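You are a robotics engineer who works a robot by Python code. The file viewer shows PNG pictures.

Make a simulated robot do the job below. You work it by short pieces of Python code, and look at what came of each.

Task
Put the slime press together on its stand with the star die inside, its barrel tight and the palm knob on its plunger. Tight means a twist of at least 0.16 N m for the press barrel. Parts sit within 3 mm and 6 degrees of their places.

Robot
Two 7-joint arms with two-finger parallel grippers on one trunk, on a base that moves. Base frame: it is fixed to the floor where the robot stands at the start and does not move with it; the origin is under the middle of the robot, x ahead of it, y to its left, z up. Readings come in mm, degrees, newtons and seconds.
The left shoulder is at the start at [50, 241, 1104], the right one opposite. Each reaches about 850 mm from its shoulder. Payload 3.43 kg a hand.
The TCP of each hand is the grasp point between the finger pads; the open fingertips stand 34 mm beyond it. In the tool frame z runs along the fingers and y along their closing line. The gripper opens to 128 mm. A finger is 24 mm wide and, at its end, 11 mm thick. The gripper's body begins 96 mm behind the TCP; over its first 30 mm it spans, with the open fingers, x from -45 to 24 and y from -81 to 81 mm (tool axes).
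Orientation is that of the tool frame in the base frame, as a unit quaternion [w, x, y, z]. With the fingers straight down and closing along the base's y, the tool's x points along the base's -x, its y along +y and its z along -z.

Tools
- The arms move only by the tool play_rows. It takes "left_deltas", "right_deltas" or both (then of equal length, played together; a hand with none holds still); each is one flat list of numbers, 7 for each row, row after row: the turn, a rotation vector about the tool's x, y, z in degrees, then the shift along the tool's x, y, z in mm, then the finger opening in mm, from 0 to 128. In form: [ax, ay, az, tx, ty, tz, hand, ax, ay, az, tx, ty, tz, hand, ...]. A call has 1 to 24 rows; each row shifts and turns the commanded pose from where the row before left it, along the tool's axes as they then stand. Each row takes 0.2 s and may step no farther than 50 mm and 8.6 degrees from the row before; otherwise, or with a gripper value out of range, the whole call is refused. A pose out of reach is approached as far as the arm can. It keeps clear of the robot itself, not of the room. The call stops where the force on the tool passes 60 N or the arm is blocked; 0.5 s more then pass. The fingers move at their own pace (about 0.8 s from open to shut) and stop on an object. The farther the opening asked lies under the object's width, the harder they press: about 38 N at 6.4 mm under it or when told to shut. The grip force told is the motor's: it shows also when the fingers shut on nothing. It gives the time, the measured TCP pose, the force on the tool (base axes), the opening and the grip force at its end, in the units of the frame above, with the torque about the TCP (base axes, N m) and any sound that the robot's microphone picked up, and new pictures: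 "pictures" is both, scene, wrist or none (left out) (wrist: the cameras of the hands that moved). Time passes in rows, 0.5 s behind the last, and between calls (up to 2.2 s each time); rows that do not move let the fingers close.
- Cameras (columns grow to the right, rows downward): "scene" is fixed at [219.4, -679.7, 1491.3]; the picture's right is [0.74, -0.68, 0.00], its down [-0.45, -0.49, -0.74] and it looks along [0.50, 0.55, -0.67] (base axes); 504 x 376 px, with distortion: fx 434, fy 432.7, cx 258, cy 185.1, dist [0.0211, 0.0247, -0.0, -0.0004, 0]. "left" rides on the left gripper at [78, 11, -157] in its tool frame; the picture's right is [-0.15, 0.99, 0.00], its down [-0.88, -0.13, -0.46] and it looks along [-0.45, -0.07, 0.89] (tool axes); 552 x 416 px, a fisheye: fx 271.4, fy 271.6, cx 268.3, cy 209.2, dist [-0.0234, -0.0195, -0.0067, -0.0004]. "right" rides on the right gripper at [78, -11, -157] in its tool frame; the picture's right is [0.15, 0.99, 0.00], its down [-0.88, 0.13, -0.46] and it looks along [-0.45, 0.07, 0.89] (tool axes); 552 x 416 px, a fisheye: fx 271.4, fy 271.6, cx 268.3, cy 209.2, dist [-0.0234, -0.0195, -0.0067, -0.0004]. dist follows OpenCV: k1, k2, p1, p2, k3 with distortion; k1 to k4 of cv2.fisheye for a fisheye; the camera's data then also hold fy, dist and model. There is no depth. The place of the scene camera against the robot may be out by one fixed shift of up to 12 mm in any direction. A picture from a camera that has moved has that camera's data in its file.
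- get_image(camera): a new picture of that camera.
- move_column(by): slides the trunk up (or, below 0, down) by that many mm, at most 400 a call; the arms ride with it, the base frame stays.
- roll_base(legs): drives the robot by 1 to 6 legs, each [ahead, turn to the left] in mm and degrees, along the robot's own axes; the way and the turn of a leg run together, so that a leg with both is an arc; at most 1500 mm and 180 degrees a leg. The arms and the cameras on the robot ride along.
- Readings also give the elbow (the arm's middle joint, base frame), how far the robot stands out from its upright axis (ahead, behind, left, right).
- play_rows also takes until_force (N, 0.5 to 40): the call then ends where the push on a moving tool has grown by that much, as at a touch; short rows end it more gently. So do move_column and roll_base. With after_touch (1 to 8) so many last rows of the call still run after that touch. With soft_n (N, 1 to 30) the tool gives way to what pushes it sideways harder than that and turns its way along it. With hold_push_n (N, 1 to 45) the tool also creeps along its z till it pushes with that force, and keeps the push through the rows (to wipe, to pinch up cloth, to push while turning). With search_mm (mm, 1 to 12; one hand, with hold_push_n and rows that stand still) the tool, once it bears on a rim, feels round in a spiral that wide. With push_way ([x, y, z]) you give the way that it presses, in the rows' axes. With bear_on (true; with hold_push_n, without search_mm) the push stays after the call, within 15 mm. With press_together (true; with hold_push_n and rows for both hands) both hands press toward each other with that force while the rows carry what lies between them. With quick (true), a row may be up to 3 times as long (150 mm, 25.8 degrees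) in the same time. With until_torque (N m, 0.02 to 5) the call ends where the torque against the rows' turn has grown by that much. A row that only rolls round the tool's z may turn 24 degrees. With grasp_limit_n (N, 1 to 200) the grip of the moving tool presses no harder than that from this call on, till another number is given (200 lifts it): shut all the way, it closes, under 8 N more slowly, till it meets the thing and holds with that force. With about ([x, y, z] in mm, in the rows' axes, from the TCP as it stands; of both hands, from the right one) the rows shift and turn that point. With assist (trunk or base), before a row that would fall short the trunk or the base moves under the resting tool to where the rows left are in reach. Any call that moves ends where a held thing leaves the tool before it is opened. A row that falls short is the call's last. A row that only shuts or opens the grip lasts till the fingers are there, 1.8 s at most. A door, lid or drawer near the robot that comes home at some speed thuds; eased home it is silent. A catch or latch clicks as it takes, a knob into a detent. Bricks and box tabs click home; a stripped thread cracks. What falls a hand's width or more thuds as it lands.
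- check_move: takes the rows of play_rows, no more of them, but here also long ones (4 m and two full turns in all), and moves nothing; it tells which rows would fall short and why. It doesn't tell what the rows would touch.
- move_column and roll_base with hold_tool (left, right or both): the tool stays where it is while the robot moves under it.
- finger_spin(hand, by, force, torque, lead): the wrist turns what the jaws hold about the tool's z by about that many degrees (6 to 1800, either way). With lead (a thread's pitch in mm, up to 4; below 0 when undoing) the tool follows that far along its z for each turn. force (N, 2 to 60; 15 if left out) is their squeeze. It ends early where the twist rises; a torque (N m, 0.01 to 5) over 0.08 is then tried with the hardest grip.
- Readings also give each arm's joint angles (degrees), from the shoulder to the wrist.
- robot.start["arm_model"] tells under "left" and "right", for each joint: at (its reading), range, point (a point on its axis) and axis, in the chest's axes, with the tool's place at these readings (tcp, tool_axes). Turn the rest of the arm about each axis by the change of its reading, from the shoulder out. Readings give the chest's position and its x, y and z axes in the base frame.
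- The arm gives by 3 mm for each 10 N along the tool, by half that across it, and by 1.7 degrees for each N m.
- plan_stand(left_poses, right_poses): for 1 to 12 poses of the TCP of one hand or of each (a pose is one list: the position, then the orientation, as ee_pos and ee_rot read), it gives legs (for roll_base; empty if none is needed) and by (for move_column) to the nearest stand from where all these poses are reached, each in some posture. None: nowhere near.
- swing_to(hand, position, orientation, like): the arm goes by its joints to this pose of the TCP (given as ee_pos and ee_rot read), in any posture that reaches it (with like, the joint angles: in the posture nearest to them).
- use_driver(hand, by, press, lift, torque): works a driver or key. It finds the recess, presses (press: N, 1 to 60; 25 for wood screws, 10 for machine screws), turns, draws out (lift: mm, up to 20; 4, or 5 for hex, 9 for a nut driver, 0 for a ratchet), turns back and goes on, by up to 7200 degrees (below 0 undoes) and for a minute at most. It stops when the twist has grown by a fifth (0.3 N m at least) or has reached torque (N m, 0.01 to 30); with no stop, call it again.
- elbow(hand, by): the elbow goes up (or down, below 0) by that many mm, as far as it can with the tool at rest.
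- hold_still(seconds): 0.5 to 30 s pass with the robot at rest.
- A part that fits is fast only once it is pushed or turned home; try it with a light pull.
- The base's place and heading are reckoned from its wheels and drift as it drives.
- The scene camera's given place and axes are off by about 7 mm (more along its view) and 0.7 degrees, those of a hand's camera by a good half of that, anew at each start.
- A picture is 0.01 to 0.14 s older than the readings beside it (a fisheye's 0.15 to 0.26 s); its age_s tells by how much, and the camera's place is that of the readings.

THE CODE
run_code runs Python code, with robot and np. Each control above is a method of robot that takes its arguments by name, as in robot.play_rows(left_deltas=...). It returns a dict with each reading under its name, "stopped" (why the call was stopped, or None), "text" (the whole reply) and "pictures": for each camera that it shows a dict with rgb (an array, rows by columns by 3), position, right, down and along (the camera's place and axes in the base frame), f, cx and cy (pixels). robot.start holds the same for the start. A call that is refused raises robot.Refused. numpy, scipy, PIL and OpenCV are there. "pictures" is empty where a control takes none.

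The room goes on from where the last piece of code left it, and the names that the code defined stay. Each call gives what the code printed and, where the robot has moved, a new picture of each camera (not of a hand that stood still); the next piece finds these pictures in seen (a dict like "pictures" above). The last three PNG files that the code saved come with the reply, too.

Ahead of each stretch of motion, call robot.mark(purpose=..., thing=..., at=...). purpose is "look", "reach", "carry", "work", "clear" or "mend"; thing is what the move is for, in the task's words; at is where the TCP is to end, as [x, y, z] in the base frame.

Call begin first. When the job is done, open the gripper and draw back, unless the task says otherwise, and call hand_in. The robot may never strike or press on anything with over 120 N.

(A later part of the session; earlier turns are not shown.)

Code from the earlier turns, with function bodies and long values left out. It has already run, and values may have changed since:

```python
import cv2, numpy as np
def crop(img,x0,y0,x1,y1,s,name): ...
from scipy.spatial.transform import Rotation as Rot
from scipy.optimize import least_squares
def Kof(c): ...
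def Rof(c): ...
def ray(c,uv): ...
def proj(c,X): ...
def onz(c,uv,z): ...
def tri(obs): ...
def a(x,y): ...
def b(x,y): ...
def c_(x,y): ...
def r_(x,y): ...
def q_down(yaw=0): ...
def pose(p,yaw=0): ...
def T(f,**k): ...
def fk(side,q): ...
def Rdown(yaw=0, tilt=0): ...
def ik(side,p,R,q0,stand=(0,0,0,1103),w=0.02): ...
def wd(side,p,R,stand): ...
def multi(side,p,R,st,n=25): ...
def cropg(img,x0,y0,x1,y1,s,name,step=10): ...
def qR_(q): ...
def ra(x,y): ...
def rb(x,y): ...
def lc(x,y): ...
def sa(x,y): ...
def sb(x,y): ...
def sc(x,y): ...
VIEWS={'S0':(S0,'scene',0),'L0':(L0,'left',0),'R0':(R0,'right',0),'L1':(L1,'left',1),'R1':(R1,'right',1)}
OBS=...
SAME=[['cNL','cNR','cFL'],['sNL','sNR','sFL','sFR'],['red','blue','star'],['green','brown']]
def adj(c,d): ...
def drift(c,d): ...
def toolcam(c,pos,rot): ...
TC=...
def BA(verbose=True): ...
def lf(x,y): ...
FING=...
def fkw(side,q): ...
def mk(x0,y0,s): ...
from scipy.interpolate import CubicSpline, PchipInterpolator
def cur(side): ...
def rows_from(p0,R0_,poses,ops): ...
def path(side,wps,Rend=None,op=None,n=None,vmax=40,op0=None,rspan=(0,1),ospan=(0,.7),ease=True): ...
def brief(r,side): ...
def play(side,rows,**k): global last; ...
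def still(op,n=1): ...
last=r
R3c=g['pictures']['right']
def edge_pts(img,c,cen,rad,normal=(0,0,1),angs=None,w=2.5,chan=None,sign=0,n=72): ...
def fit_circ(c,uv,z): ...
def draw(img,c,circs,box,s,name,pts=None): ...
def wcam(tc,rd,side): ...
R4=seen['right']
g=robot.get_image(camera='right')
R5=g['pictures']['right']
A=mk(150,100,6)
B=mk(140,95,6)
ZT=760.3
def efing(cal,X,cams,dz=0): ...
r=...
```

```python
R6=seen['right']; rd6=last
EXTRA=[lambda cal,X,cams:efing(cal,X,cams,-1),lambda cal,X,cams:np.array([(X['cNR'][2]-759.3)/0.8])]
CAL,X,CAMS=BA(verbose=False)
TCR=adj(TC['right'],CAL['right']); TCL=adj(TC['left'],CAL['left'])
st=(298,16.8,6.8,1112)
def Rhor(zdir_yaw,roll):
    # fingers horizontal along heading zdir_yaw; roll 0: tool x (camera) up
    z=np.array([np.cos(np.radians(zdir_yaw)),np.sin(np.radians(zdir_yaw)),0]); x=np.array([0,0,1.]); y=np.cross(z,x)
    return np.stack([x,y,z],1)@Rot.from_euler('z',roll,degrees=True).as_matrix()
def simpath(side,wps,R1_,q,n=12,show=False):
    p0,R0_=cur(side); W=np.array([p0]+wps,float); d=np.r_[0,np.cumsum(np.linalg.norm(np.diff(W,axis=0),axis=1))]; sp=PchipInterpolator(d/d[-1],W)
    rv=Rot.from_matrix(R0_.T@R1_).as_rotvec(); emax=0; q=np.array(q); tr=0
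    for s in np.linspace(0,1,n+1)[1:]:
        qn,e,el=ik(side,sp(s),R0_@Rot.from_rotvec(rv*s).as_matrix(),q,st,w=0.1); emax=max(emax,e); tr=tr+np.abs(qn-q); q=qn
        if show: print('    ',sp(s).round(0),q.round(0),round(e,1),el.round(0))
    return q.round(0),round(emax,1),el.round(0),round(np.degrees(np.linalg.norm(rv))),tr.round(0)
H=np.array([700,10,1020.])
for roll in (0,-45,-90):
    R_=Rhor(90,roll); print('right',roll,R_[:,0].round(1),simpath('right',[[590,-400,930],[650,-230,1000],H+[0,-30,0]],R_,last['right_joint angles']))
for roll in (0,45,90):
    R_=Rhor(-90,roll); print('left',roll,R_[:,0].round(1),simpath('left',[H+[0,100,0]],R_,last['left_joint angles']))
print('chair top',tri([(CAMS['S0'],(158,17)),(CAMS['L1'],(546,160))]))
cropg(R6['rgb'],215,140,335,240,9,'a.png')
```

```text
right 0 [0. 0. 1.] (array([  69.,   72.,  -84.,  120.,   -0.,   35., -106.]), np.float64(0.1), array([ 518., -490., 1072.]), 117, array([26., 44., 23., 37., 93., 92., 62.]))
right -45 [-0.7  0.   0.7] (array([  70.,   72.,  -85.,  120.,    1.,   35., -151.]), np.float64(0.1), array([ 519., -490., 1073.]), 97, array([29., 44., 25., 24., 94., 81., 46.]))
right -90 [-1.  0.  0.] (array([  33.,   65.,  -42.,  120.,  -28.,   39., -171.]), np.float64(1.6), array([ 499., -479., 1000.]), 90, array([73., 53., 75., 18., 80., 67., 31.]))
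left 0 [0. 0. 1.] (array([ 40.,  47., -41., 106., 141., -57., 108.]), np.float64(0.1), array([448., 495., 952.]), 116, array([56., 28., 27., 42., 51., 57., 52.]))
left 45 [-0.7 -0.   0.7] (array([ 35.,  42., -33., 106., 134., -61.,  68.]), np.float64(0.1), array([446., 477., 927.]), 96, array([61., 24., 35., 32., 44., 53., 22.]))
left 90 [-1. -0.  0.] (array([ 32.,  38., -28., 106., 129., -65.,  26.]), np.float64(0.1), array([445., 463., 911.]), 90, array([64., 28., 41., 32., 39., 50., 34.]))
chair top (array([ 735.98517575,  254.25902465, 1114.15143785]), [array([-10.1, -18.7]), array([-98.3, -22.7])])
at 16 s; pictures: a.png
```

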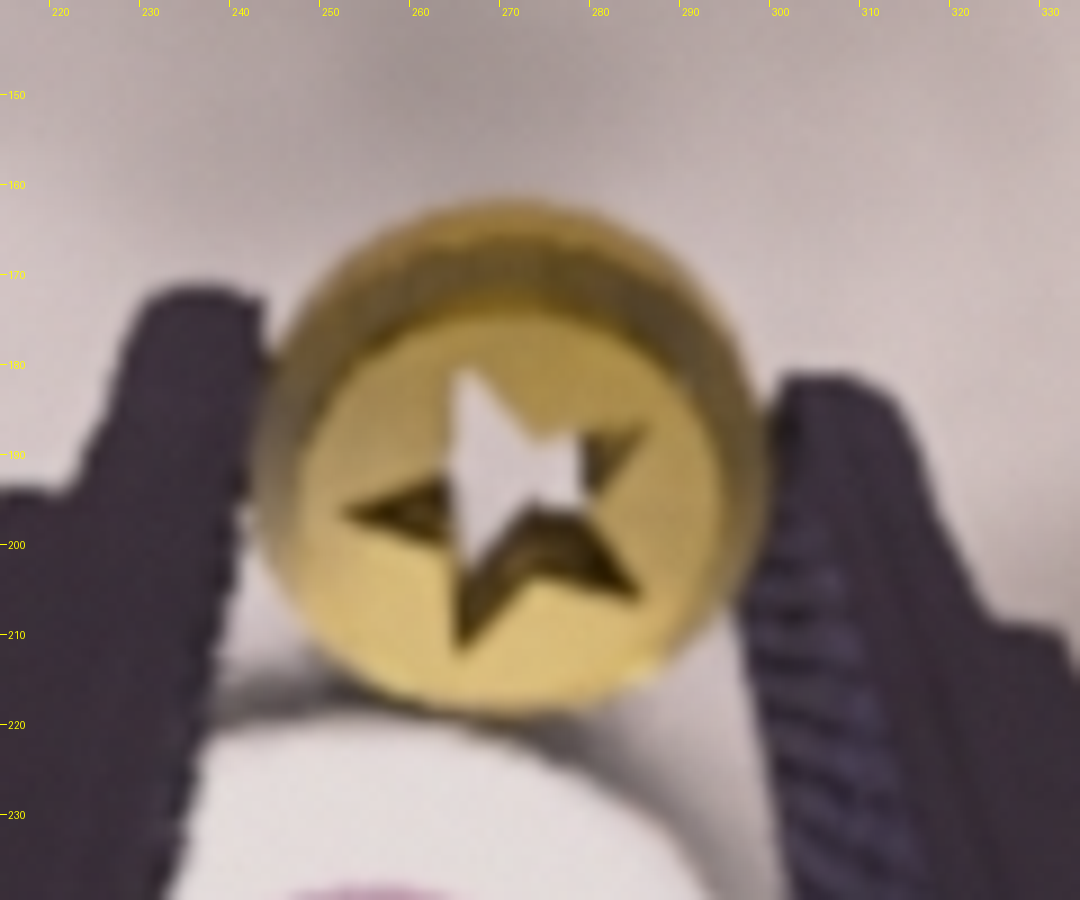

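```python
print('seat',[onz(CAMS['L1'],u,450).round(0).tolist() for u in [(296,60),(462,70),(385,145)]],'rail',[onz(CAMS['L1'],u,900).round(0).tolist() for u in [(545,110),(500,250)]], [onz(CAMS['S0'],u,900).round(0).tolist() for u in [(40,15),(160,15)]])
RHR=Rhor(90,0); RHL=Rhor(-90,90)
rowsR=path('right',[[588,-405,940],[650,-240,1040],[715,-70,1070],[720,-30,1070]],Rend=RHR,op=0,n=24,rspan=(.06,.97))
rowsL=path('left',[[720,85,1070]],Rend=RHL,op=90,op0=128,n=20)+still(90,4)
print(np.abs(np.array(rowsR).reshape(-1,7)).max(0).round(1),np.linalg.norm(np.array(rowsR).reshape(-1,7)[:,:3],axis=1).max(),np.linalg.norm(np.array(rowsL).reshape(-1,7)[:,:3],axis=1).max())
T(robot.check_move,left_deltas=rowsL,right_deltas=rowsR)
print(simpath('left',[[720,85,1070]],RHL,last['left_joint angles'],show=True))
print(simpath('right',[[588,-405,940],[650,-240,1040],[715,-70,1070],[720,-30,1070]],RHR,last['right_joint angles'],show=True))
```

```text
seat [[657.0, 261.0, 450.0], [606.0, 823.0, 450.0], [894.0, 529.0, 450.0]] rail [[665.0, 742.0, 900.0], [975.0, 641.0, 900.0]] [[686.0, 904.0, 900.0], [990.0, 643.0, 900.0]]
[ 3.7  4.1  3.7  8.4 26.3 25.   0. ] 6.666082796295567 5.599868050596843
every row is in reach
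     [ 790.  176. 1045.] [  94.   22.  -65.   77.   93. -111.   57.] 0.0 [ 598.  395. 1143.]
     [ 783.  168. 1048.] [  91.   25.  -61.   81.   96. -108.   58.] 0.0 [ 591.  411. 1129.]
     [ 777.  160. 1050.] [  88.   28.  -57.   84.   99. -103.   58.] 0.0 [ 584.  425. 1113.]
     [ 771.  151. 1052.] [ 84.  31. -54.  87. 102. -99.  58.] 0.0 [ 575.  438. 1096.]
     [ 764.  143. 1054.] [ 80.  33. -50.  90. 105. -94.  57.] 0.0 [ 566.  448. 1078.]
     [ 758.  135. 1057.] [ 75.  35. -47.  93. 108. -89.  56.] 0.0 [ 555.  457. 1058.]
     [ 752.  126. 1059.] [ 70.  36. -44.  96. 110. -84.  54.] 0.0 [ 544.  463. 1038.]
     [ 745.  118. 1061.] [ 65.  37. -40.  98. 113. -79.  52.] 0.0 [ 533.  466. 1016.]
     [ 739.  110. 1063.] [ 59.  37. -37. 100. 116. -75.  48.] 0.0 [521. 467. 994.]
     [ 733.  102. 1066.] [ 53.  37. -34. 102. 119. -70.  45.] 0.0 [510. 463. 971.]
     [ 726.   93. 1068.] [ 47.  35. -31. 103. 122. -67.  40.] 0.0 [499. 455. 947.]
     [ 720.   85. 1070.] [ 41.  33. -29. 104. 125. -64.  36.] 0.0 [488. 442. 923.]
(array([ 41.,  33., -29., 104., 125., -64.,  36.]), np.float64(0.0), array([488., 442., 923.]), 90, array([55., 23., 40., 30., 35., 51., 25.]))
     [ 581. -419.  898.] [  88.  113.  -84.  124.  -80.   95. -150.] 0.1 [ 312. -521. 1118.]
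     [ 587. -407.  936.] [  89.  108.  -79.  117.  -70.  104. -144.] 0.1 [ 336. -525. 1117.]
     [ 596. -387.  965.] [  90.  103.  -77.  112.  -61.  108. -136.] 0.1 [ 362. -527. 1116.]
     [ 608. -355.  990.] [  90.   98.  -76.  108.  -53.  109. -126.] 0.1 [ 389. -527. 1117.]
     [ 623. -315. 1012.] [  91.   93.  -75.  105.  -45.  107. -116.] 0.0 [ 414. -525. 1117.]
     [ 638. -272. 1030.] [  90.   90.  -76.  105.  -38.  101. -107.] 0.0 [ 435. -522. 1117.]
     [ 653. -233. 1042.] [  89.   87.  -77.  105.  -32.   94. -100.] 0.0 [ 449. -519. 1116.]
     [ 669. -194. 1052.] [ 87.  84. -78. 105. -26.  85. -96.] 0.0 [ 463. -515. 1114.]
     [ 687. -155. 1061.] [ 85.  81. -79. 106. -21.  76. -92.] 0.0 [ 478. -510. 1110.]
     [ 703. -114. 1067.] [ 83.  79. -80. 109. -16.  64. -90.] 0.0 [ 491. -505. 1105.]
     [ 714.  -73. 1070.] [ 79.  76. -81. 113. -11.  52. -90.] 0.1 [ 505. -499. 1098.]
     [ 720.  -30. 1070.] [ 74.  72. -80. 118.  -4.  38. -94.] 0.1 [ 521. -490. 1084.]
(array([ 74.,  72., -80., 118.,  -4.,  38., -94.]), np.float64(0.1), array([ 521., -490., 1084.]), 117, array([22., 44., 23., 39., 89., 98., 66.]))
at 16 s; pictures: scene
```

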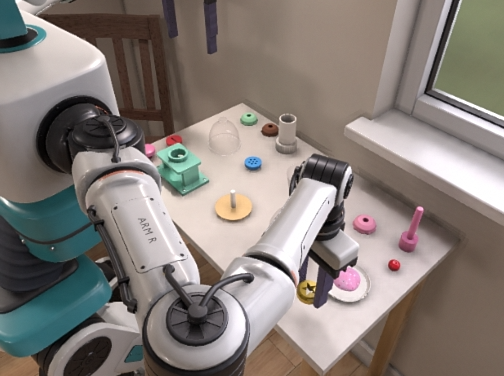

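```python
robot.mark(purpose='mend',thing='star die: pass it to the left hand to turn it over',at=[720,-30,1070])
r=robot.play_rows(left_deltas=rowsL,right_deltas=rowsR); last=r; brief(r,'right'); brief(r,'left'); print(r['left_elbow'],r['right_elbow'],r['chest position'])
```

```text
t 21.0 stopped None right pos [721.8, -28.6, 1068.7] rot [0.502, -0.502, -0.498, -0.498] F [0.1, 0.7, 0.2] T [0.0, 0.03, 0.03] open 42.5 grip 17.8 q [71.2, 71.3, -76.0, 117.2, -6.2, 38.1, -90.7]
    ["left joints allow a turn about the tool's z of: [220.0, -160.0]", "right joints allow a turn about the tool's z of: [300.0, -130.0]"]
t 21.0 stopped None left pos [718.6, 84.8, 1069.9] rot [-0.001, 0.001, -0.707, 0.708] F [0.5, 0.1, -0.2] T [-0.01, 0.03, -0.02] open 90.0 grip 0.0 q [49.1, 41.3, -41.9, 104.2, 136.9, -55.3, 28.1]
    ["left joints allow a turn about the tool's z of: [220.0, -160.0]", "right joints allow a turn about the tool's z of: [300.0, -130.0]"]
[485.5, 477.7, 960.0] [520.8, -490.2, 1074.1] [298.1, 15.7, 1108.9]
at 21 s; pictures: scene, right, left
```

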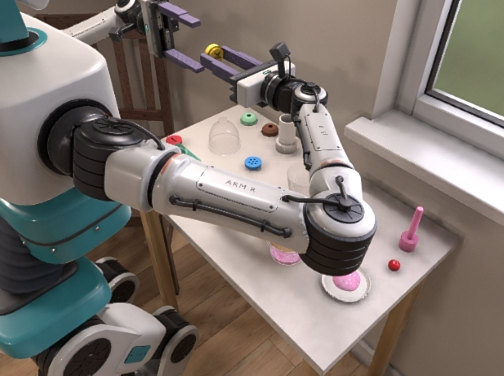

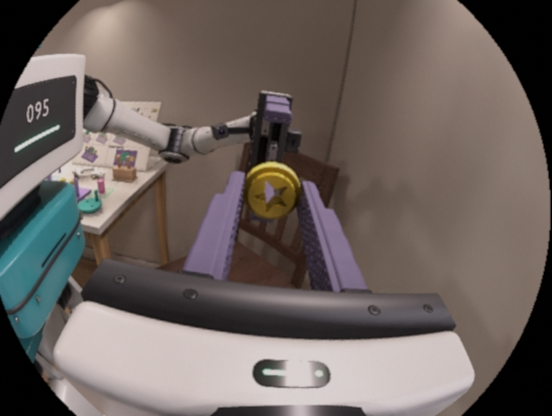

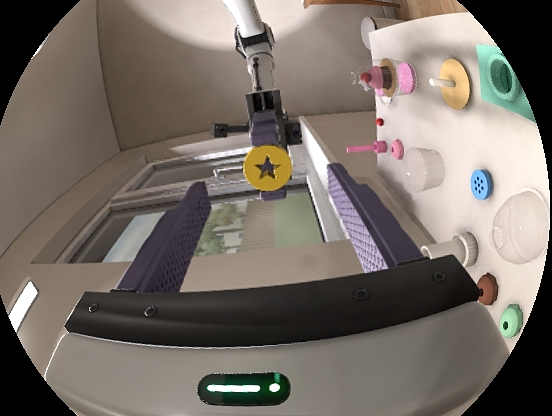

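```python
L7,R7,S7=seen['left'],seen['right'],seen['scene']; rd7=last
cropg(L7['rgb'],180,95,350,225,7,'a.png')
cropg(L7['rgb'],335,15,552,205,6,'b.png')
cropg(L7['rgb'],405,165,552,345,6,'c.png')
```

```text
at 21 s; pictures: a.png, b.png, c.png
```

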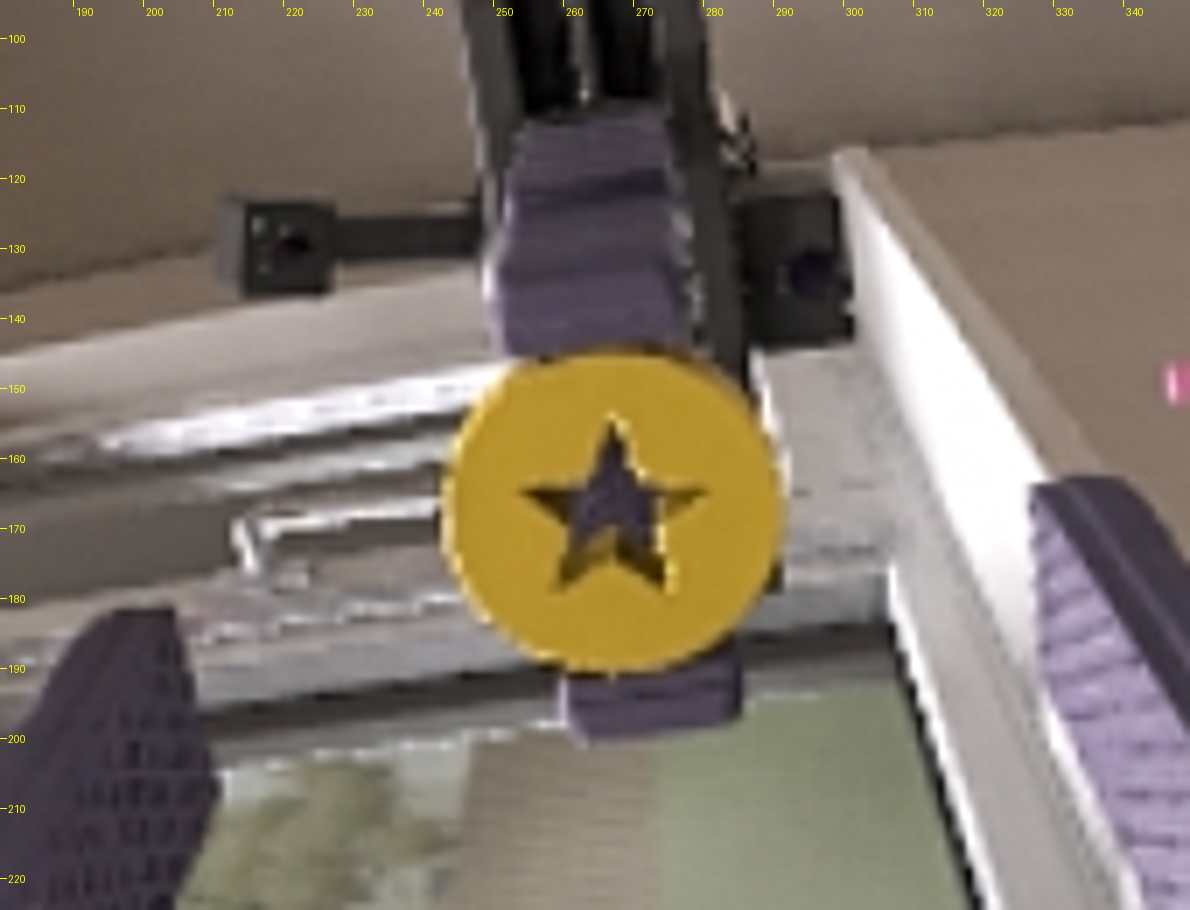

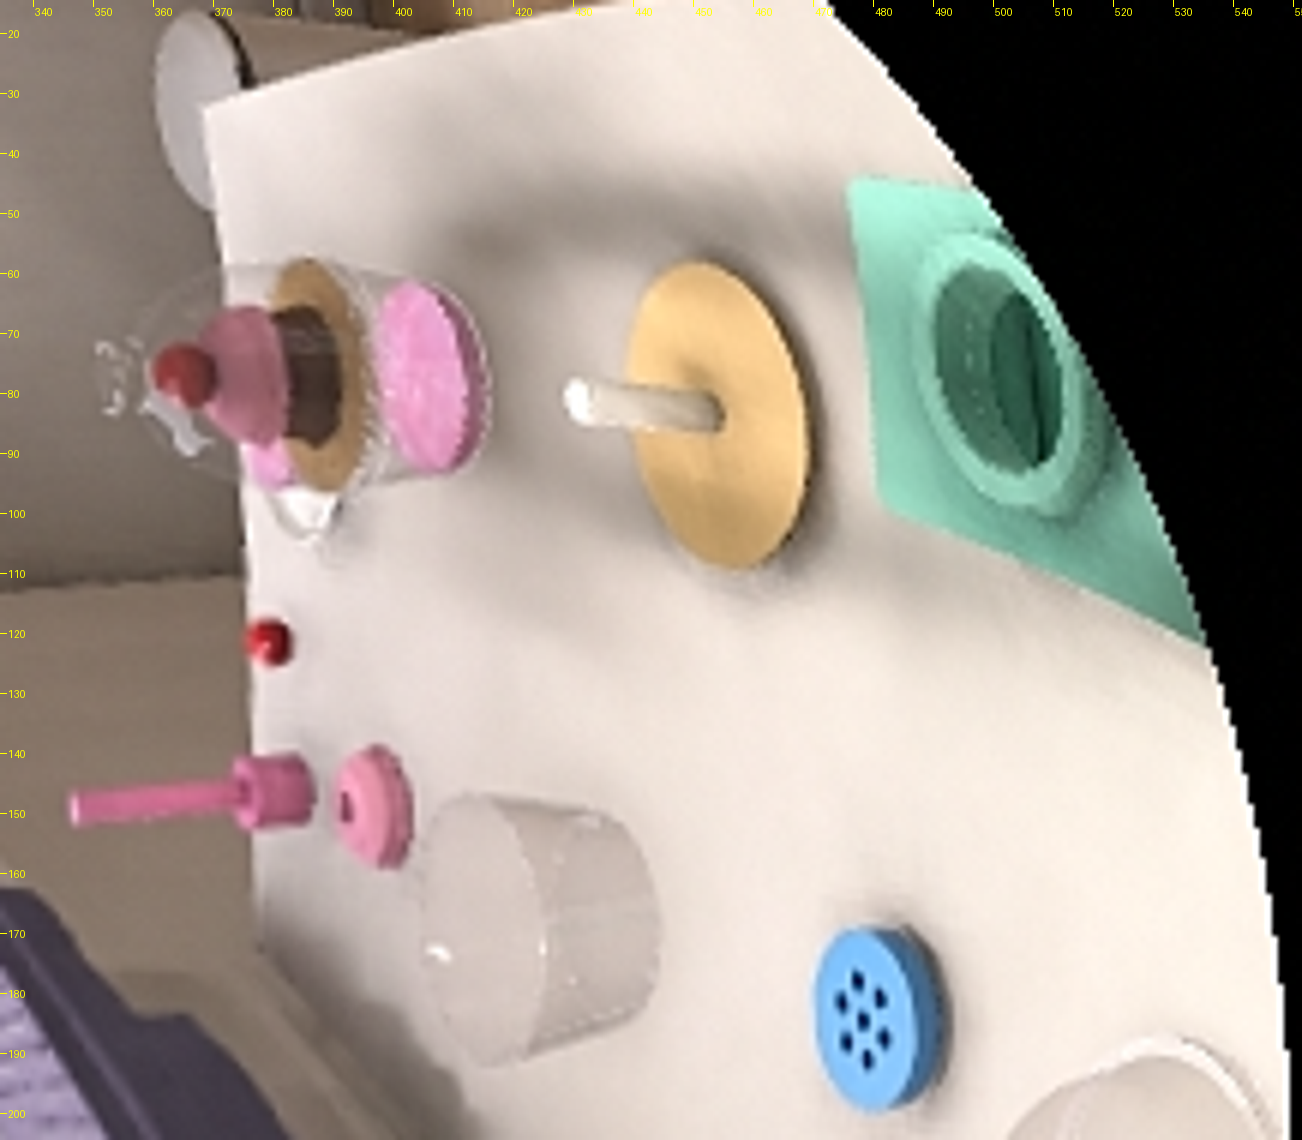

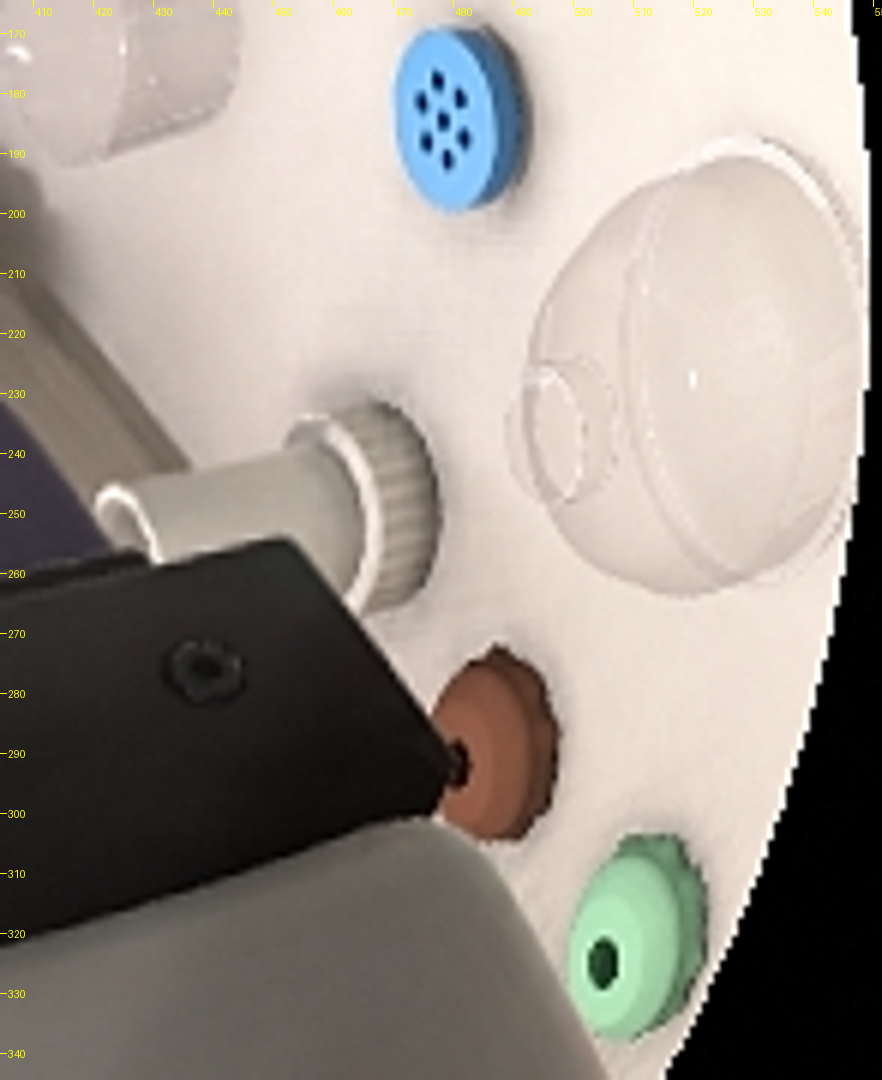

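```python
A=mk(180,95,7);B=mk(335,15,6);C=mk(405,165,6)
VIEWS['L7']=(L7,'left',1)
for k,v in {'cNR':B(203,108),'cherry':B(269,642),'cherry2':B(184,375),'peg':B(577,401),'ptop':B(74,808),'blue':B(863,1020),'neck':B(997,371),'green':C(602,963),'brown':C(455,765)}.items(): OBS[k]['L7']=v
FING['left']+= [([11.4,-45,34],A(174,608)),([-11.4,-45,34],A(221,790)),([11.4,45,34],A(1031,484)),([-11.4,45,34],A(1044,680))]
CAL,X,CAMS=BA()
print((efing(CAL,X,CAMS,-1)*.8).round(1))
TCR=adj(TC['right'],CAL['right']); TCL=adj(TC['left'],CAL['left'])
def fit_disc(c,img,cen,rad,chan,sign,angs=None,it=2,w=3):
    """circle in plane z=const of camera frame c; returns x,y,z for known radius"""
    cen=np.array(cen,float)
    for _ in range(it):
        uv,s_=edge_pts(img,c,cen,rad,chan=chan,sign=sign,angs=angs,w=w); uv=uv[s_>0.3*np.median(s_)]
        d=ray(c,uv)
        def f(x):
            Pn=c['position']+d*((x[2]-c['position'][2])/d[:,2])[:,None]; return np.hypot(Pn[:,0]-x[0],Pn[:,1]-x[1])-rad
        s=least_squares(f,cen,loss='soft_l1',f_scale=.3); cen=s.x
    return cen,np.median(np.abs(s.fun)),uv
pl,Rl=cur('left'); pr,Rr=cur('right')
A6=mk(215,140,9)
print('in right tool: flange top edge',fit_circ(TCR,np.array([A6(252,480),A6(772,470),A6(515,240),A6(510,716),A6(330,665),A6(690,645)]),26))
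print('spigot',fit_circ(TCR,np.array([A6(299,505),A6(724,500),A6(512,312),A6(365,360),A6(665,365)]),20))
pred=Rl.T@(pr+Rr@np.array([0,0,35.])-pl); print('pred in left',pred)
for rad in (21.5,22):
    cen,e,uv=fit_disc(TCL,L7['rgb'],pred,rad,[.5,.5,-1],-1,it=3); print(rad,cen,e)
print('at pred depth',fit_circ(TCL,uv,pred[2]))
print('right lens',A(292,243),proj(CAMS['L7'],pr+Rr@TCR['position']))
draw(L7['rgb'],TCL,[(cen,22)],(225,130,310,205),12,'a.png',uv)
```

```text
cost 47.828997229300995 283
scene [ 0.19 13.66  4.51 -0.29  0.38 -0.02] sd [2.72 2.66 1.93 0.16 0.17 0.14]
left [ 3.85  1.56  5.12  0.3  -0.34 -0.13] sd [0.5  0.41 0.6  0.09 0.11 0.08]
right [-0.4  -3.15 -4.25 -0.37 -0.09  0.01] sd [0.53 0.54 0.72 0.11 0.1  0.08]
drift [-3.98  0.34 -0.24]
cNL [537.6 219.8 758.1] [0.9 1.  0.9] {'R0': [0.4, 0.7], 'R1': [-0.6, -0.2]}
cNR [ 515.7 -518.8  758.3] [0.6 0.7 0.8] {}
cFL [974.9 206.4 758.1] [1.3 1.1 0.9] {}
sNL [603.3 105.5 769.2] [0.8 0.7 0.8] {}
sNR [601.1  -8.5 769.1] [0.7 0.7 0.8] {}
sFL [663.7 104.  769.2] [0.8 0.8 0.9] {}
sFR [659.8 -10.3 769.1] [0.7 0.7 0.8] {}
red [696.7 171.1 773.5] [0.8 0.8 0.8] {}
blue [791.4 -44.6 773.5] [0.7 0.7 0.8] {}
star [ 571.5 -433.1  773.5] [0.6 0.6 0.8] {}
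neck [632.   48.1 831.2] [0.6 0.6 0.7] {}
knob [612.9 172.  782.6] [0.8 0.8 1.2] {}
cherry [ 780.3 -477.3  768.9] [1.  1.  1.2] {}
cherry2 [ 651.2 -302.3  863.8] [0.6 0.7 0.9] {}
peg [ 653.1 -128.8  814.4] [0.6 0.7 0.7] {}
green [922.  116.1 779. ] [1.  0.8 1. ] {}
brown [929.4  34.4 779. ] [1.1 0.9 1. ] {}
btop [909.  -48.6 853.4] [1.  0.8 1.1] {}
ptop [ 849.  -463.9  873.5] [1.1 1.  1.2] {}
proot [ 849.  -464.5  789.4] [1.5 1.  1.8] {}
star2 [ 577.8 -424.4  773.5] [0.6 0.5 0.9] {}
[ 0.3  0.   0.1 -0.6 -0.6 -0.3 -0.1 -0.3  1.2  0.1 -0.1  1.4 -0.5 -0.3
 -0.7 -1.7  1.3 -0.4  1.5  0.5 -0.6  0.2 -0.5  0.6]
in right tool: flange top edge (array([-0.21926806,  0.18108443, 21.75453782]), np.float64(0.4275075828048008))
spigot (array([ 0.65109936,  0.17052902, 17.24484634]), np.float64(0.1559877238156705))
pred in left [-2.97836472  1.31081764 78.40695824]
21.5 [ 0.90571761 -0.39355749 73.69548906] 0.17162177140937906
22 [-0.80814507 -0.69687674 79.00737925] 0.17514720705787923
at pred depth (array([-0.61597612, -0.66202572, 21.93911879]), np.float64(0.3112856064930455))
right lens (221.21428571428572, 129.21428571428572) [216.42987332 130.02169426]
at 21 s; pictures: a.png
```

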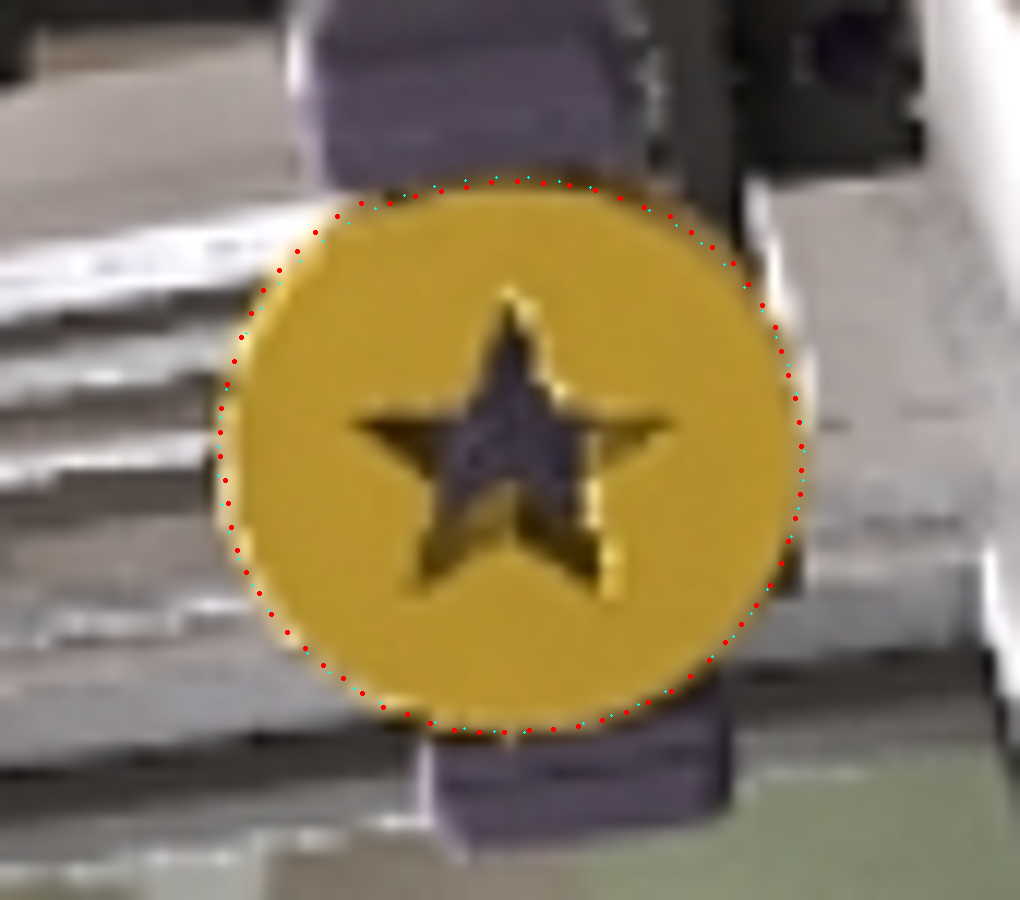

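```python
pl,Rl=cur('left')
tgt=pl+Rl@np.array([-0.7,-0.7,52.0])
robot.mark(purpose='mend',thing='star die: take it over with the left hand',at=[float(v) for v in tgt])
r=play('left',path('left',[tgt],op=76,op0=90,n=8))
g=robot.get_image(camera='right'); R8=g['pictures']['right']
g=robot.get_image(camera='left'); L8=g['pictures']['left']
g=robot.get_image(camera='scene'); S8=g['pictures']['scene']; rd8=last
cropg(R8['rgb'],215,105,335,240,8,'a.png')
cropg(L8['rgb'],200,130,340,250,8,'b.png')
cropg(S8['rgb'],170,15,260,90,12,'c.png')
```

```text
t 23.2 stopped None left pos [721.7, 32.3, 1071.1] rot [-0.002, -0.001, 0.707, -0.707] F [0.1, 0.2, 0.5] T [0.0, 0.01, -0.02] open 76.1 grip 0.0 q [53.8, 36.0, -47.8, 104.9, 132.6, -48.7, 32.1]
    ["left joints allow a turn about the tool's z of: [220.0, -160.0]"]
at 23 s; pictures: scene, right, left, a.png, b.png, c.png
```

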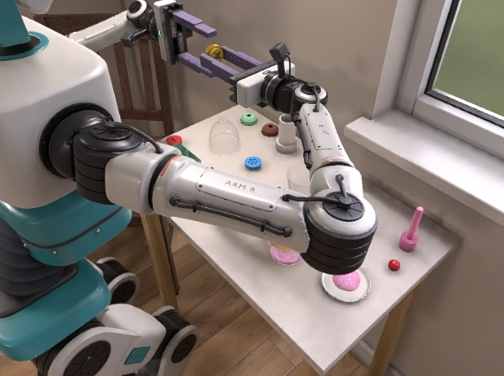

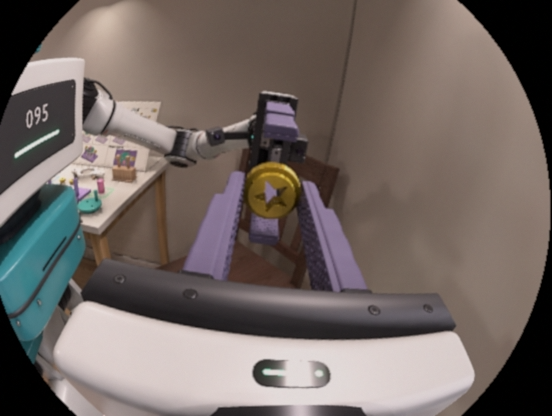

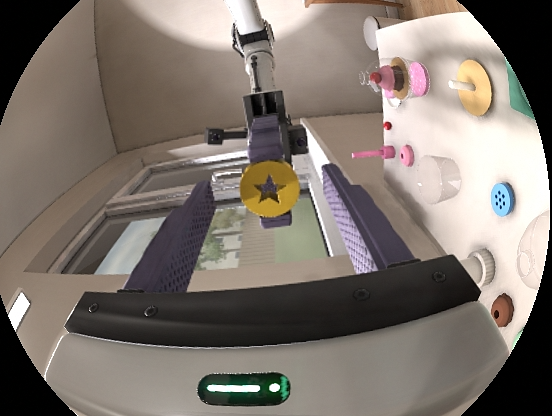

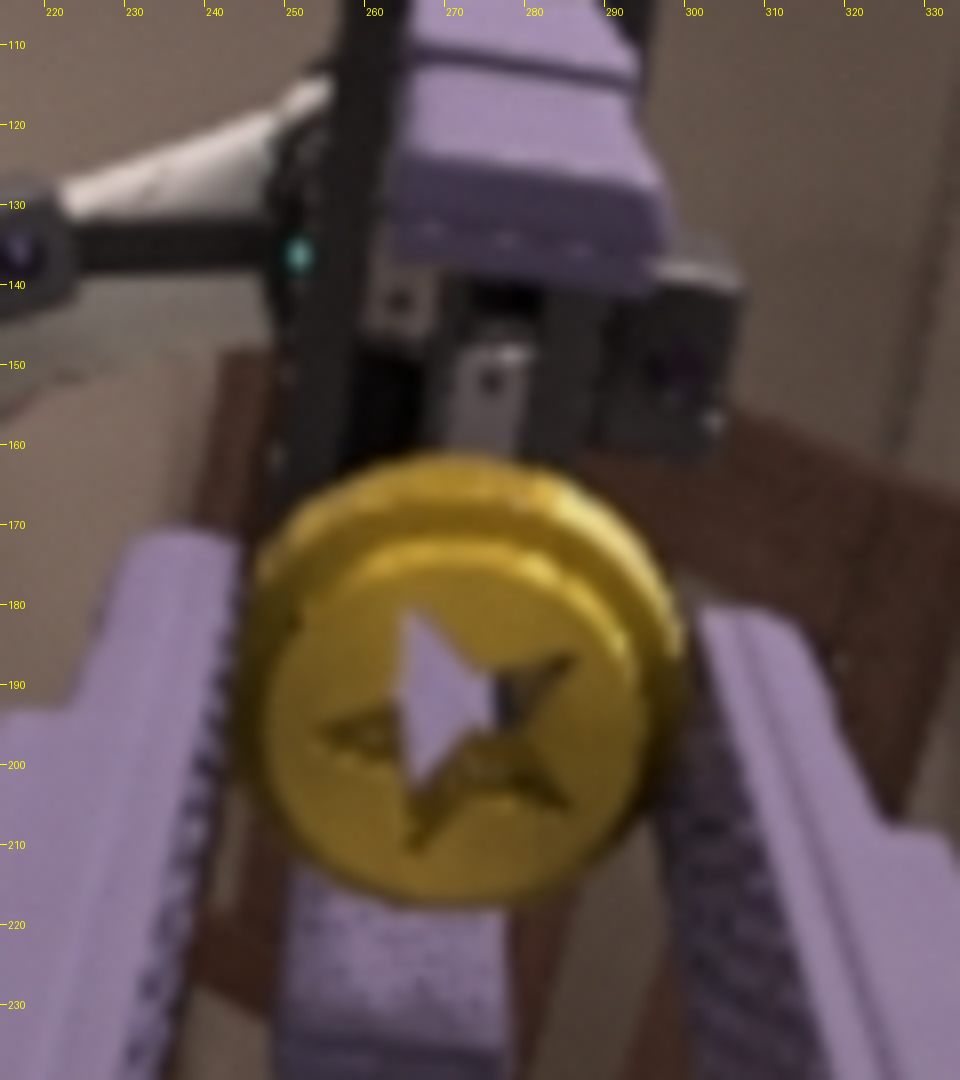

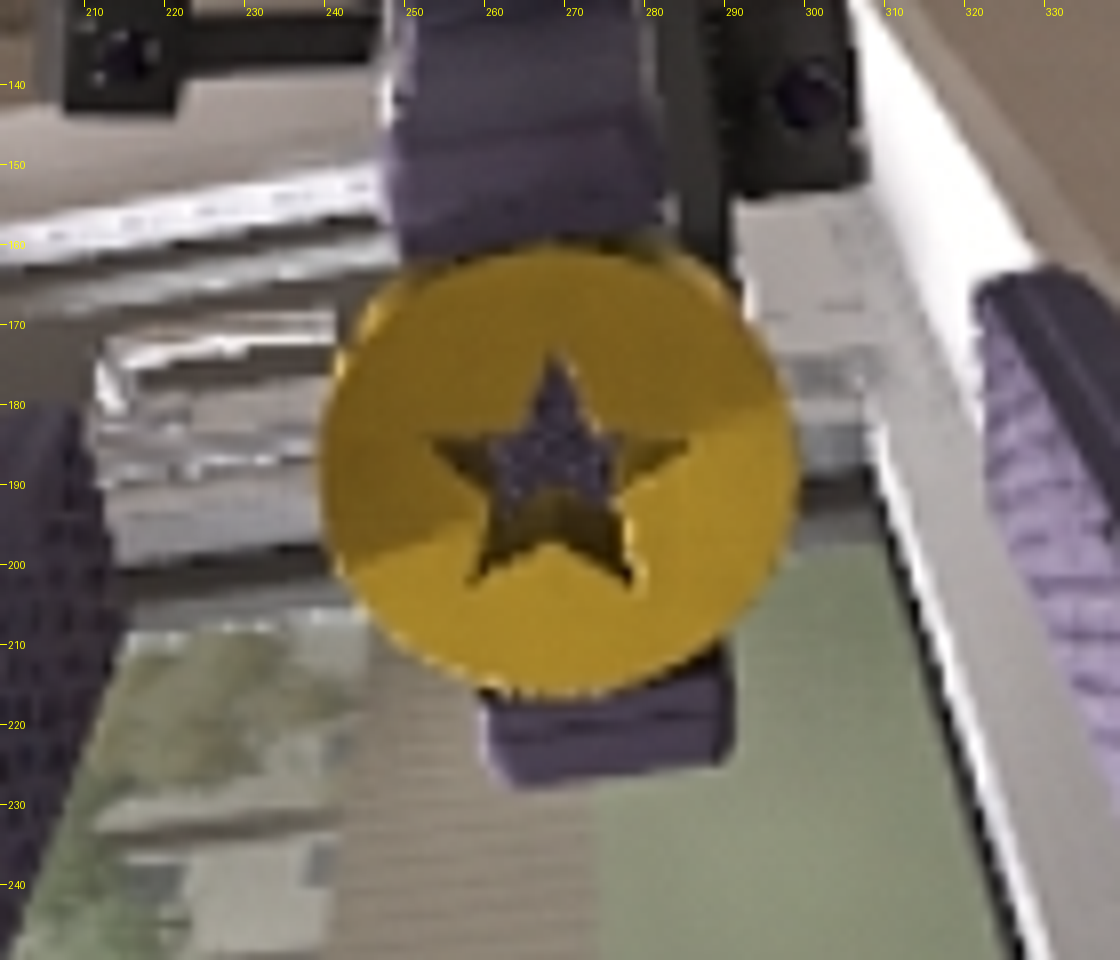

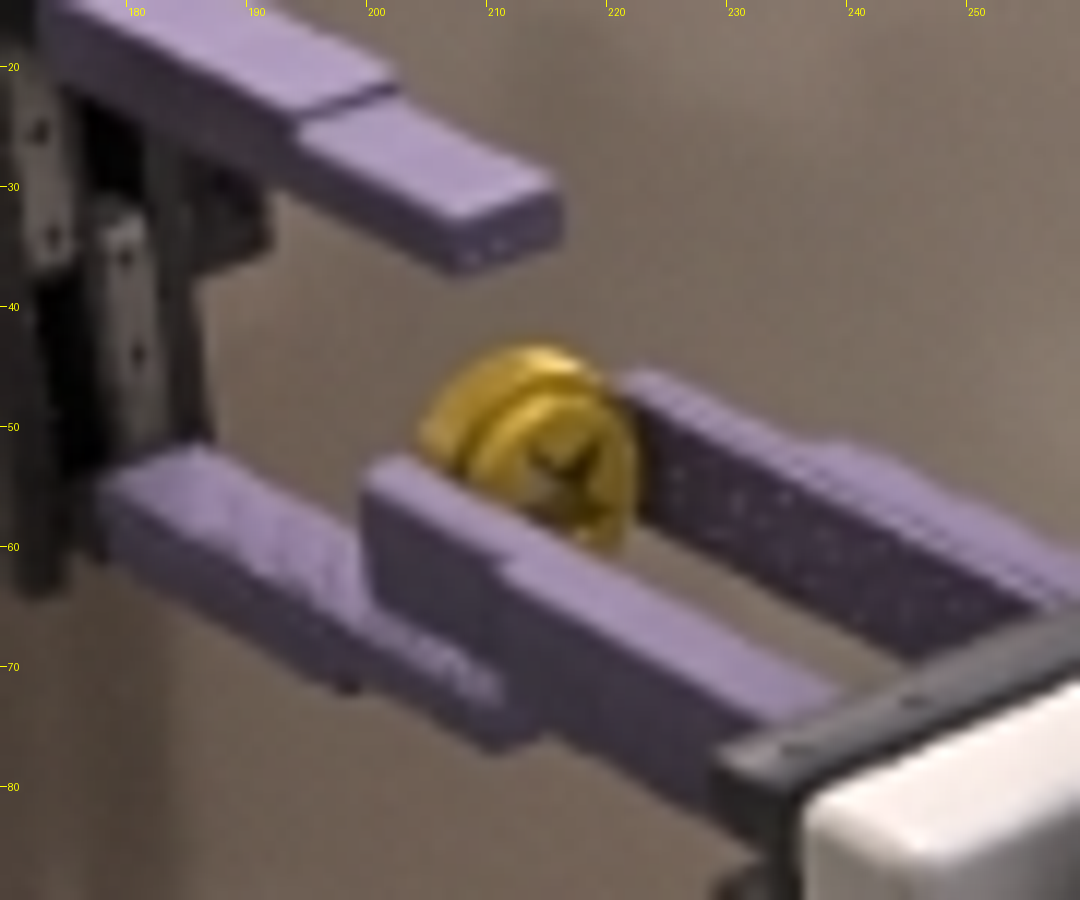

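```python
pl,Rl=cur('left'); pr,Rr=cur('right')
pred=Rl.T@(pr+Rr@np.array([0,0,35.])-pl); print('pred',pred)
cen,e,uv=fit_disc(TCL,L8['rgb'],[0,0,26.],22,[.5,.5,-1],-1,it=3); print(cen,e)
B=mk(200,130,8)
print('left fingers',[onz(TCL,u,33).round(1) for u in (B(76,405),B(118,565),B(975,290),B(988,490))])
A=mk(215,105,8)
# left finger tips in the right tool frame: inner edges, 76 apart
def solve_tip(zl):
    up=np.array([onz(TCR,u,zl) for u in (A(395,258),A(655,295))]); lo=np.array([onz(TCR,u,zl) for u in (A(278,1022),A(505,1050))]); return up.round(1),lo.round(1)
for zl in (24,27,30): print(zl,*solve_tip(zl))
# scene
C=mk(170,15,12); cs=CAMS['S0']
def sp(P_): return ((proj(cs,P_)+.5-[170,15])*12).round(0)
print('spigot face',sp(pr+Rr@[0,0,20]),'right tips',[sp(pr+Rr@p).tolist() for p in ([12,22,34],[12,-22,34],[12,-33,34],[12,33,34])])
print('left tips',[sp(pl+Rl@p).tolist() for p in ([12,38,34],[-12,38,34],[12,-38,34],[-12,-38,34],[12,49,34],[12,-49,34])],'per mm y',(sp(pl+[0,10,0])-sp(pl))/10)
```

```text
pred [ 0.35792208  2.43626814 26.10071484]
[-0.17833755  1.26531012 26.9605535 ] 0.19891604504258353
left fingers [array([ 11.6, -42.3,  33. ]), array([ -5.1, -42.1,  33. ]), array([10.4, 41.3, 33. ]), array([-9.6, 41.1, 33. ])]
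24 [[ 42.5 -11.3  24. ]
 [ 42.6  11.3  24. ]] [[-35.2 -12.2  24. ]
 [-35.1  10.8  24. ]]
27 [[ 41.8 -11.2  27. ]
 [ 42.   11.7  27. ]] [[-37.1 -12.2  27. ]
 [-37.   11.2  27. ]]
30 [[ 41.2 -11.2  30. ]
 [ 41.3  12.1  30. ]] [[-39.  -12.2  30. ]
 [-39.   11.6  30. ]]
spigot face [552. 510.] right tips [[596.0, 380.0], [395.0, 454.0], [343.0, 473.0], [645.0, 362.0]]
left tips [[487.0, 706.0], [593.0, 663.0], [456.0, 288.0], [569.0, 248.0], [491.0, 762.0], [451.0, 223.0]] per mm y [-3.5 -1.8]
at 23 s; pictures: none, as the robot has not moved
```

```python
g=robot.get_image(camera='left'); L8b=g['pictures']['left']; print(g.keys())
cropg(L8b['rgb'],190,130,340,250,7,'a.png')
cropg(seen['left']['rgb'],190,130,340,250,7,'b.png')
```

```text
dict_keys(['stopped', 'text', 'taken', 'pictures'])
at 23 s; pictures: a.png, b.png
```

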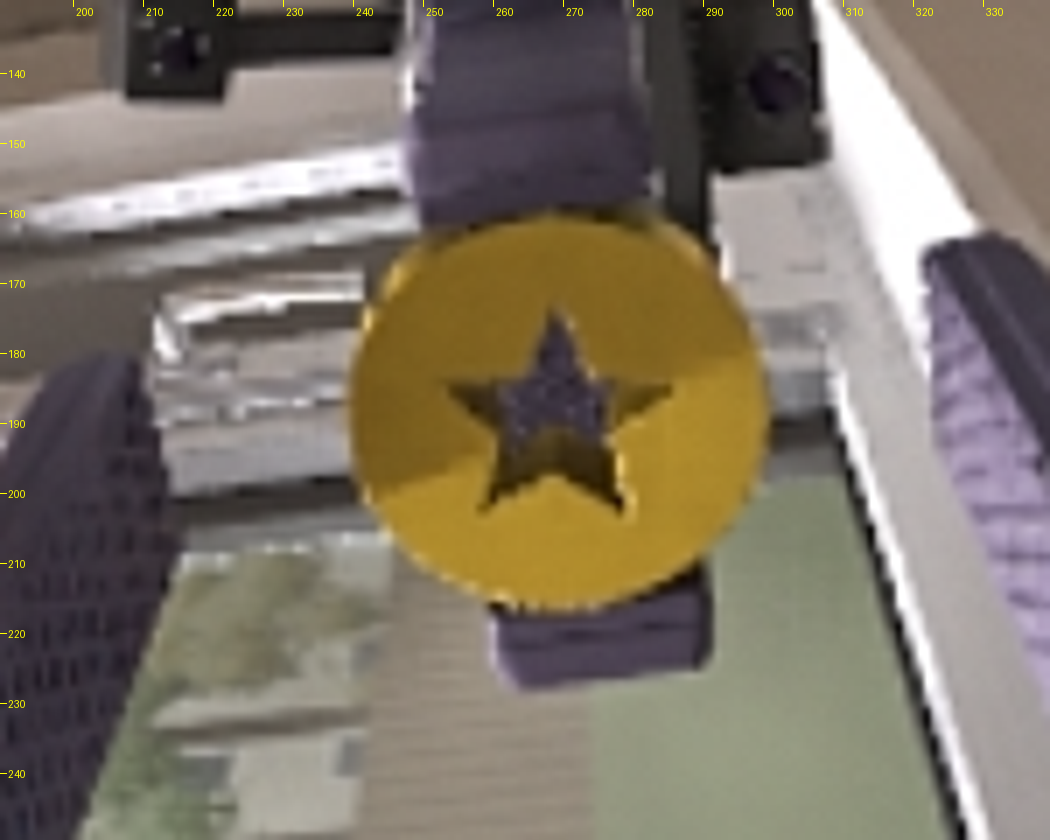

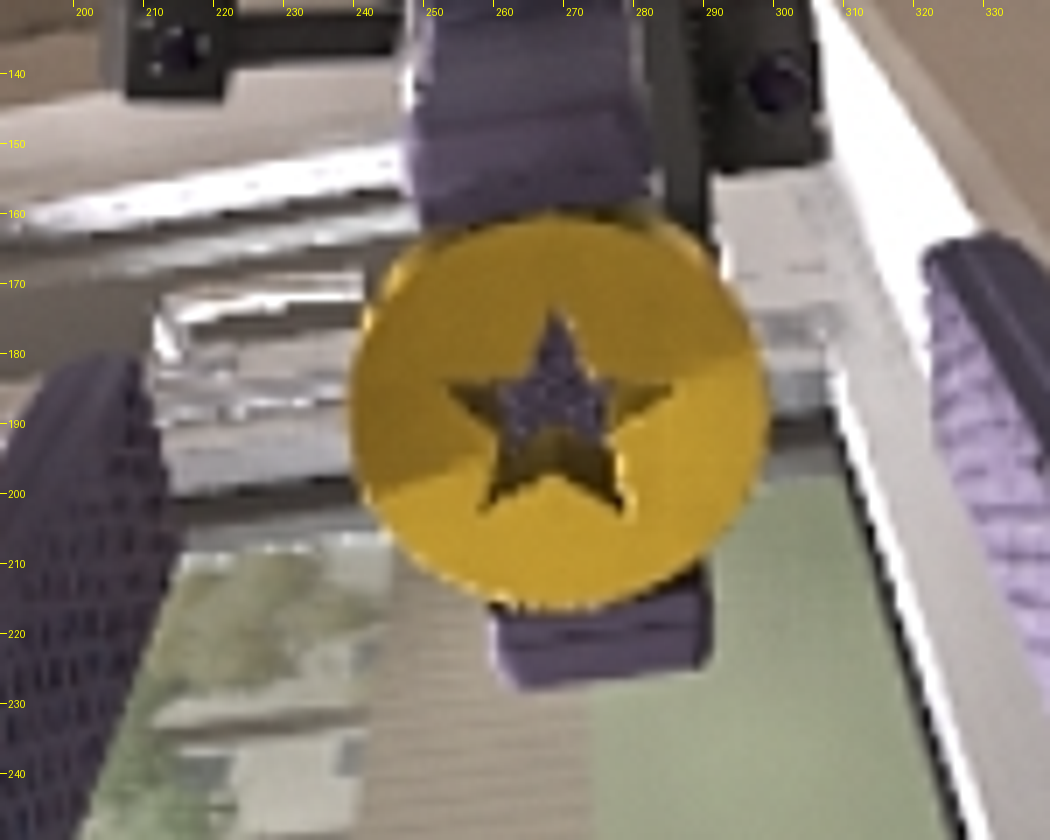

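```python
robot.mark(purpose='mend',thing='star die: take it over with the left hand',at=[721.7,31.3,1069.8])
r=play('left',[0,0,0,0,1.3,1.0,60.]+still(0,3),grasp_limit_n=20); brief(r,'right')
```

```text
t 25.5 stopped None left pos [719.9, 32.3, 1069.9] rot [-0.002, -0.001, 0.707, -0.707] F [-0.7, -1.0, 0.5] T [-0.03, 0.0, -0.01] open 42.7 grip 17.3 q [53.6, 35.8, -47.9, 104.8, 132.5, -48.7, 31.9]
    ["left joints allow a turn about the tool's z of: [220.0, -160.0]"]
t 25.5 stopped None right pos [721.3, -28.8, 1068.8] rot [0.502, -0.501, -0.499, -0.498] F [0.2, -0.3, -0.9] T [-0.01, -0.02, 0.05] open 42.5 grip 17.8 q [76.5, 71.7, -80.9, 117.4, -3.8, 37.9, -91.8]
    ["left joints allow a turn about the tool's z of: [220.0, -160.0]"]
at 26 s; pictures: scene, left
```

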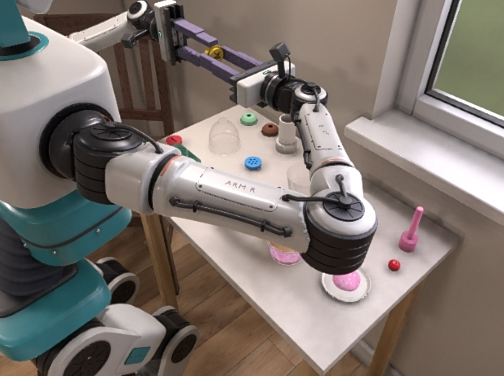

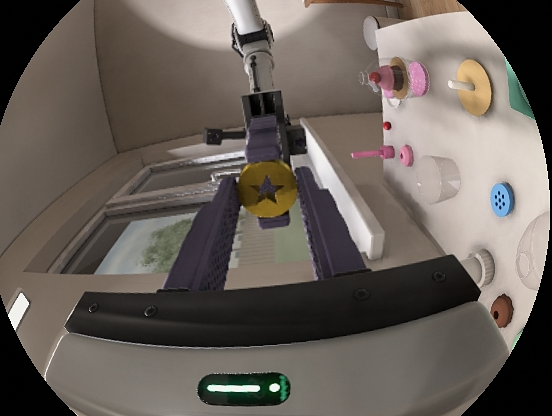

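```python
pr,Rr=cur('right')
robot.mark(purpose='clear',thing='star die (now in the left hand)',at=[float(v) for v in pr+Rr@[0,0,-45]])
r=play('right',still(90,1)+path('right',[pr+Rr@[0,0,-45]],op=90,n=4)); brief(r,'left')
rowsR=path('right',[[790,-85,1050],[905,-52,990],[909,-48.6,955]],Rend=Rdown(15),op=90,n=22,rspan=(0,.9))
rowsL=path('left',[[670,48,1020],[632,48.1,960],[632,48.1,935]],Rend=Rdown(0),op=0,n=22,rspan=(0,.88))
print([np.linalg.norm(np.array(w).reshape(-1,7)[:,:3],axis=1).max() for w in (rowsR,rowsL)])
T(robot.check_move,left_deltas=rowsL,right_deltas=rowsR)
print(simpath('right',[[790,-85,1050],[905,-52,990],[909,-48.6,955]],Rdown(15),last['right_joint angles']))
print(simpath('left',[[670,48,1020],[632,48.1,960],[632,48.1,935]],Rdown(0),last['left_joint angles']))
```

```text
t 27.7 stopped None right pos [721.0, -75.3, 1070.7] rot [0.502, -0.501, -0.499, -0.498] F [0.2, 0.2, 1.1] T [0.0, 0.0, 0.0] open 90.1 grip 0.1 q [74.7, 78.1, -79.2, 115.5, -2.3, 46.1, -92.9]
    ["right joints allow a turn about the tool's z of: [280.0, -80.0]"]
t 27.7 stopped None left pos [719.8, 32.3, 1069.8] rot [-0.002, -0.001, 0.707, -0.707] F [0.2, 0.6, -0.5] T [0.0, -0.02, 0.01] open 42.7 grip 17.2 q [53.6, 35.8, -47.9, 104.8, 132.5, -48.7, 31.9]
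    ["right joints allow a turn about the tool's z of: [280.0, -80.0]"]
[np.float64(8.088714746263289), np.float64(5.764894795425187)]
every row is in reach
(array([ 104.,   15., -103.,   53.,  -73.,   91., -152.]), np.float64(0.2), array([ 678., -241., 1181.]), 129, array([ 29.,  71.,  24., 113.,  71.,  76.,  60.]))
(array([ 98.,  13., -87., 110.,  99., -92.,  90.]), np.float64(0.1), array([ 614.,  348., 1157.]), 90, array([45., 37., 39., 22., 33., 43., 58.]))
at 28 s; pictures: scene, right
```

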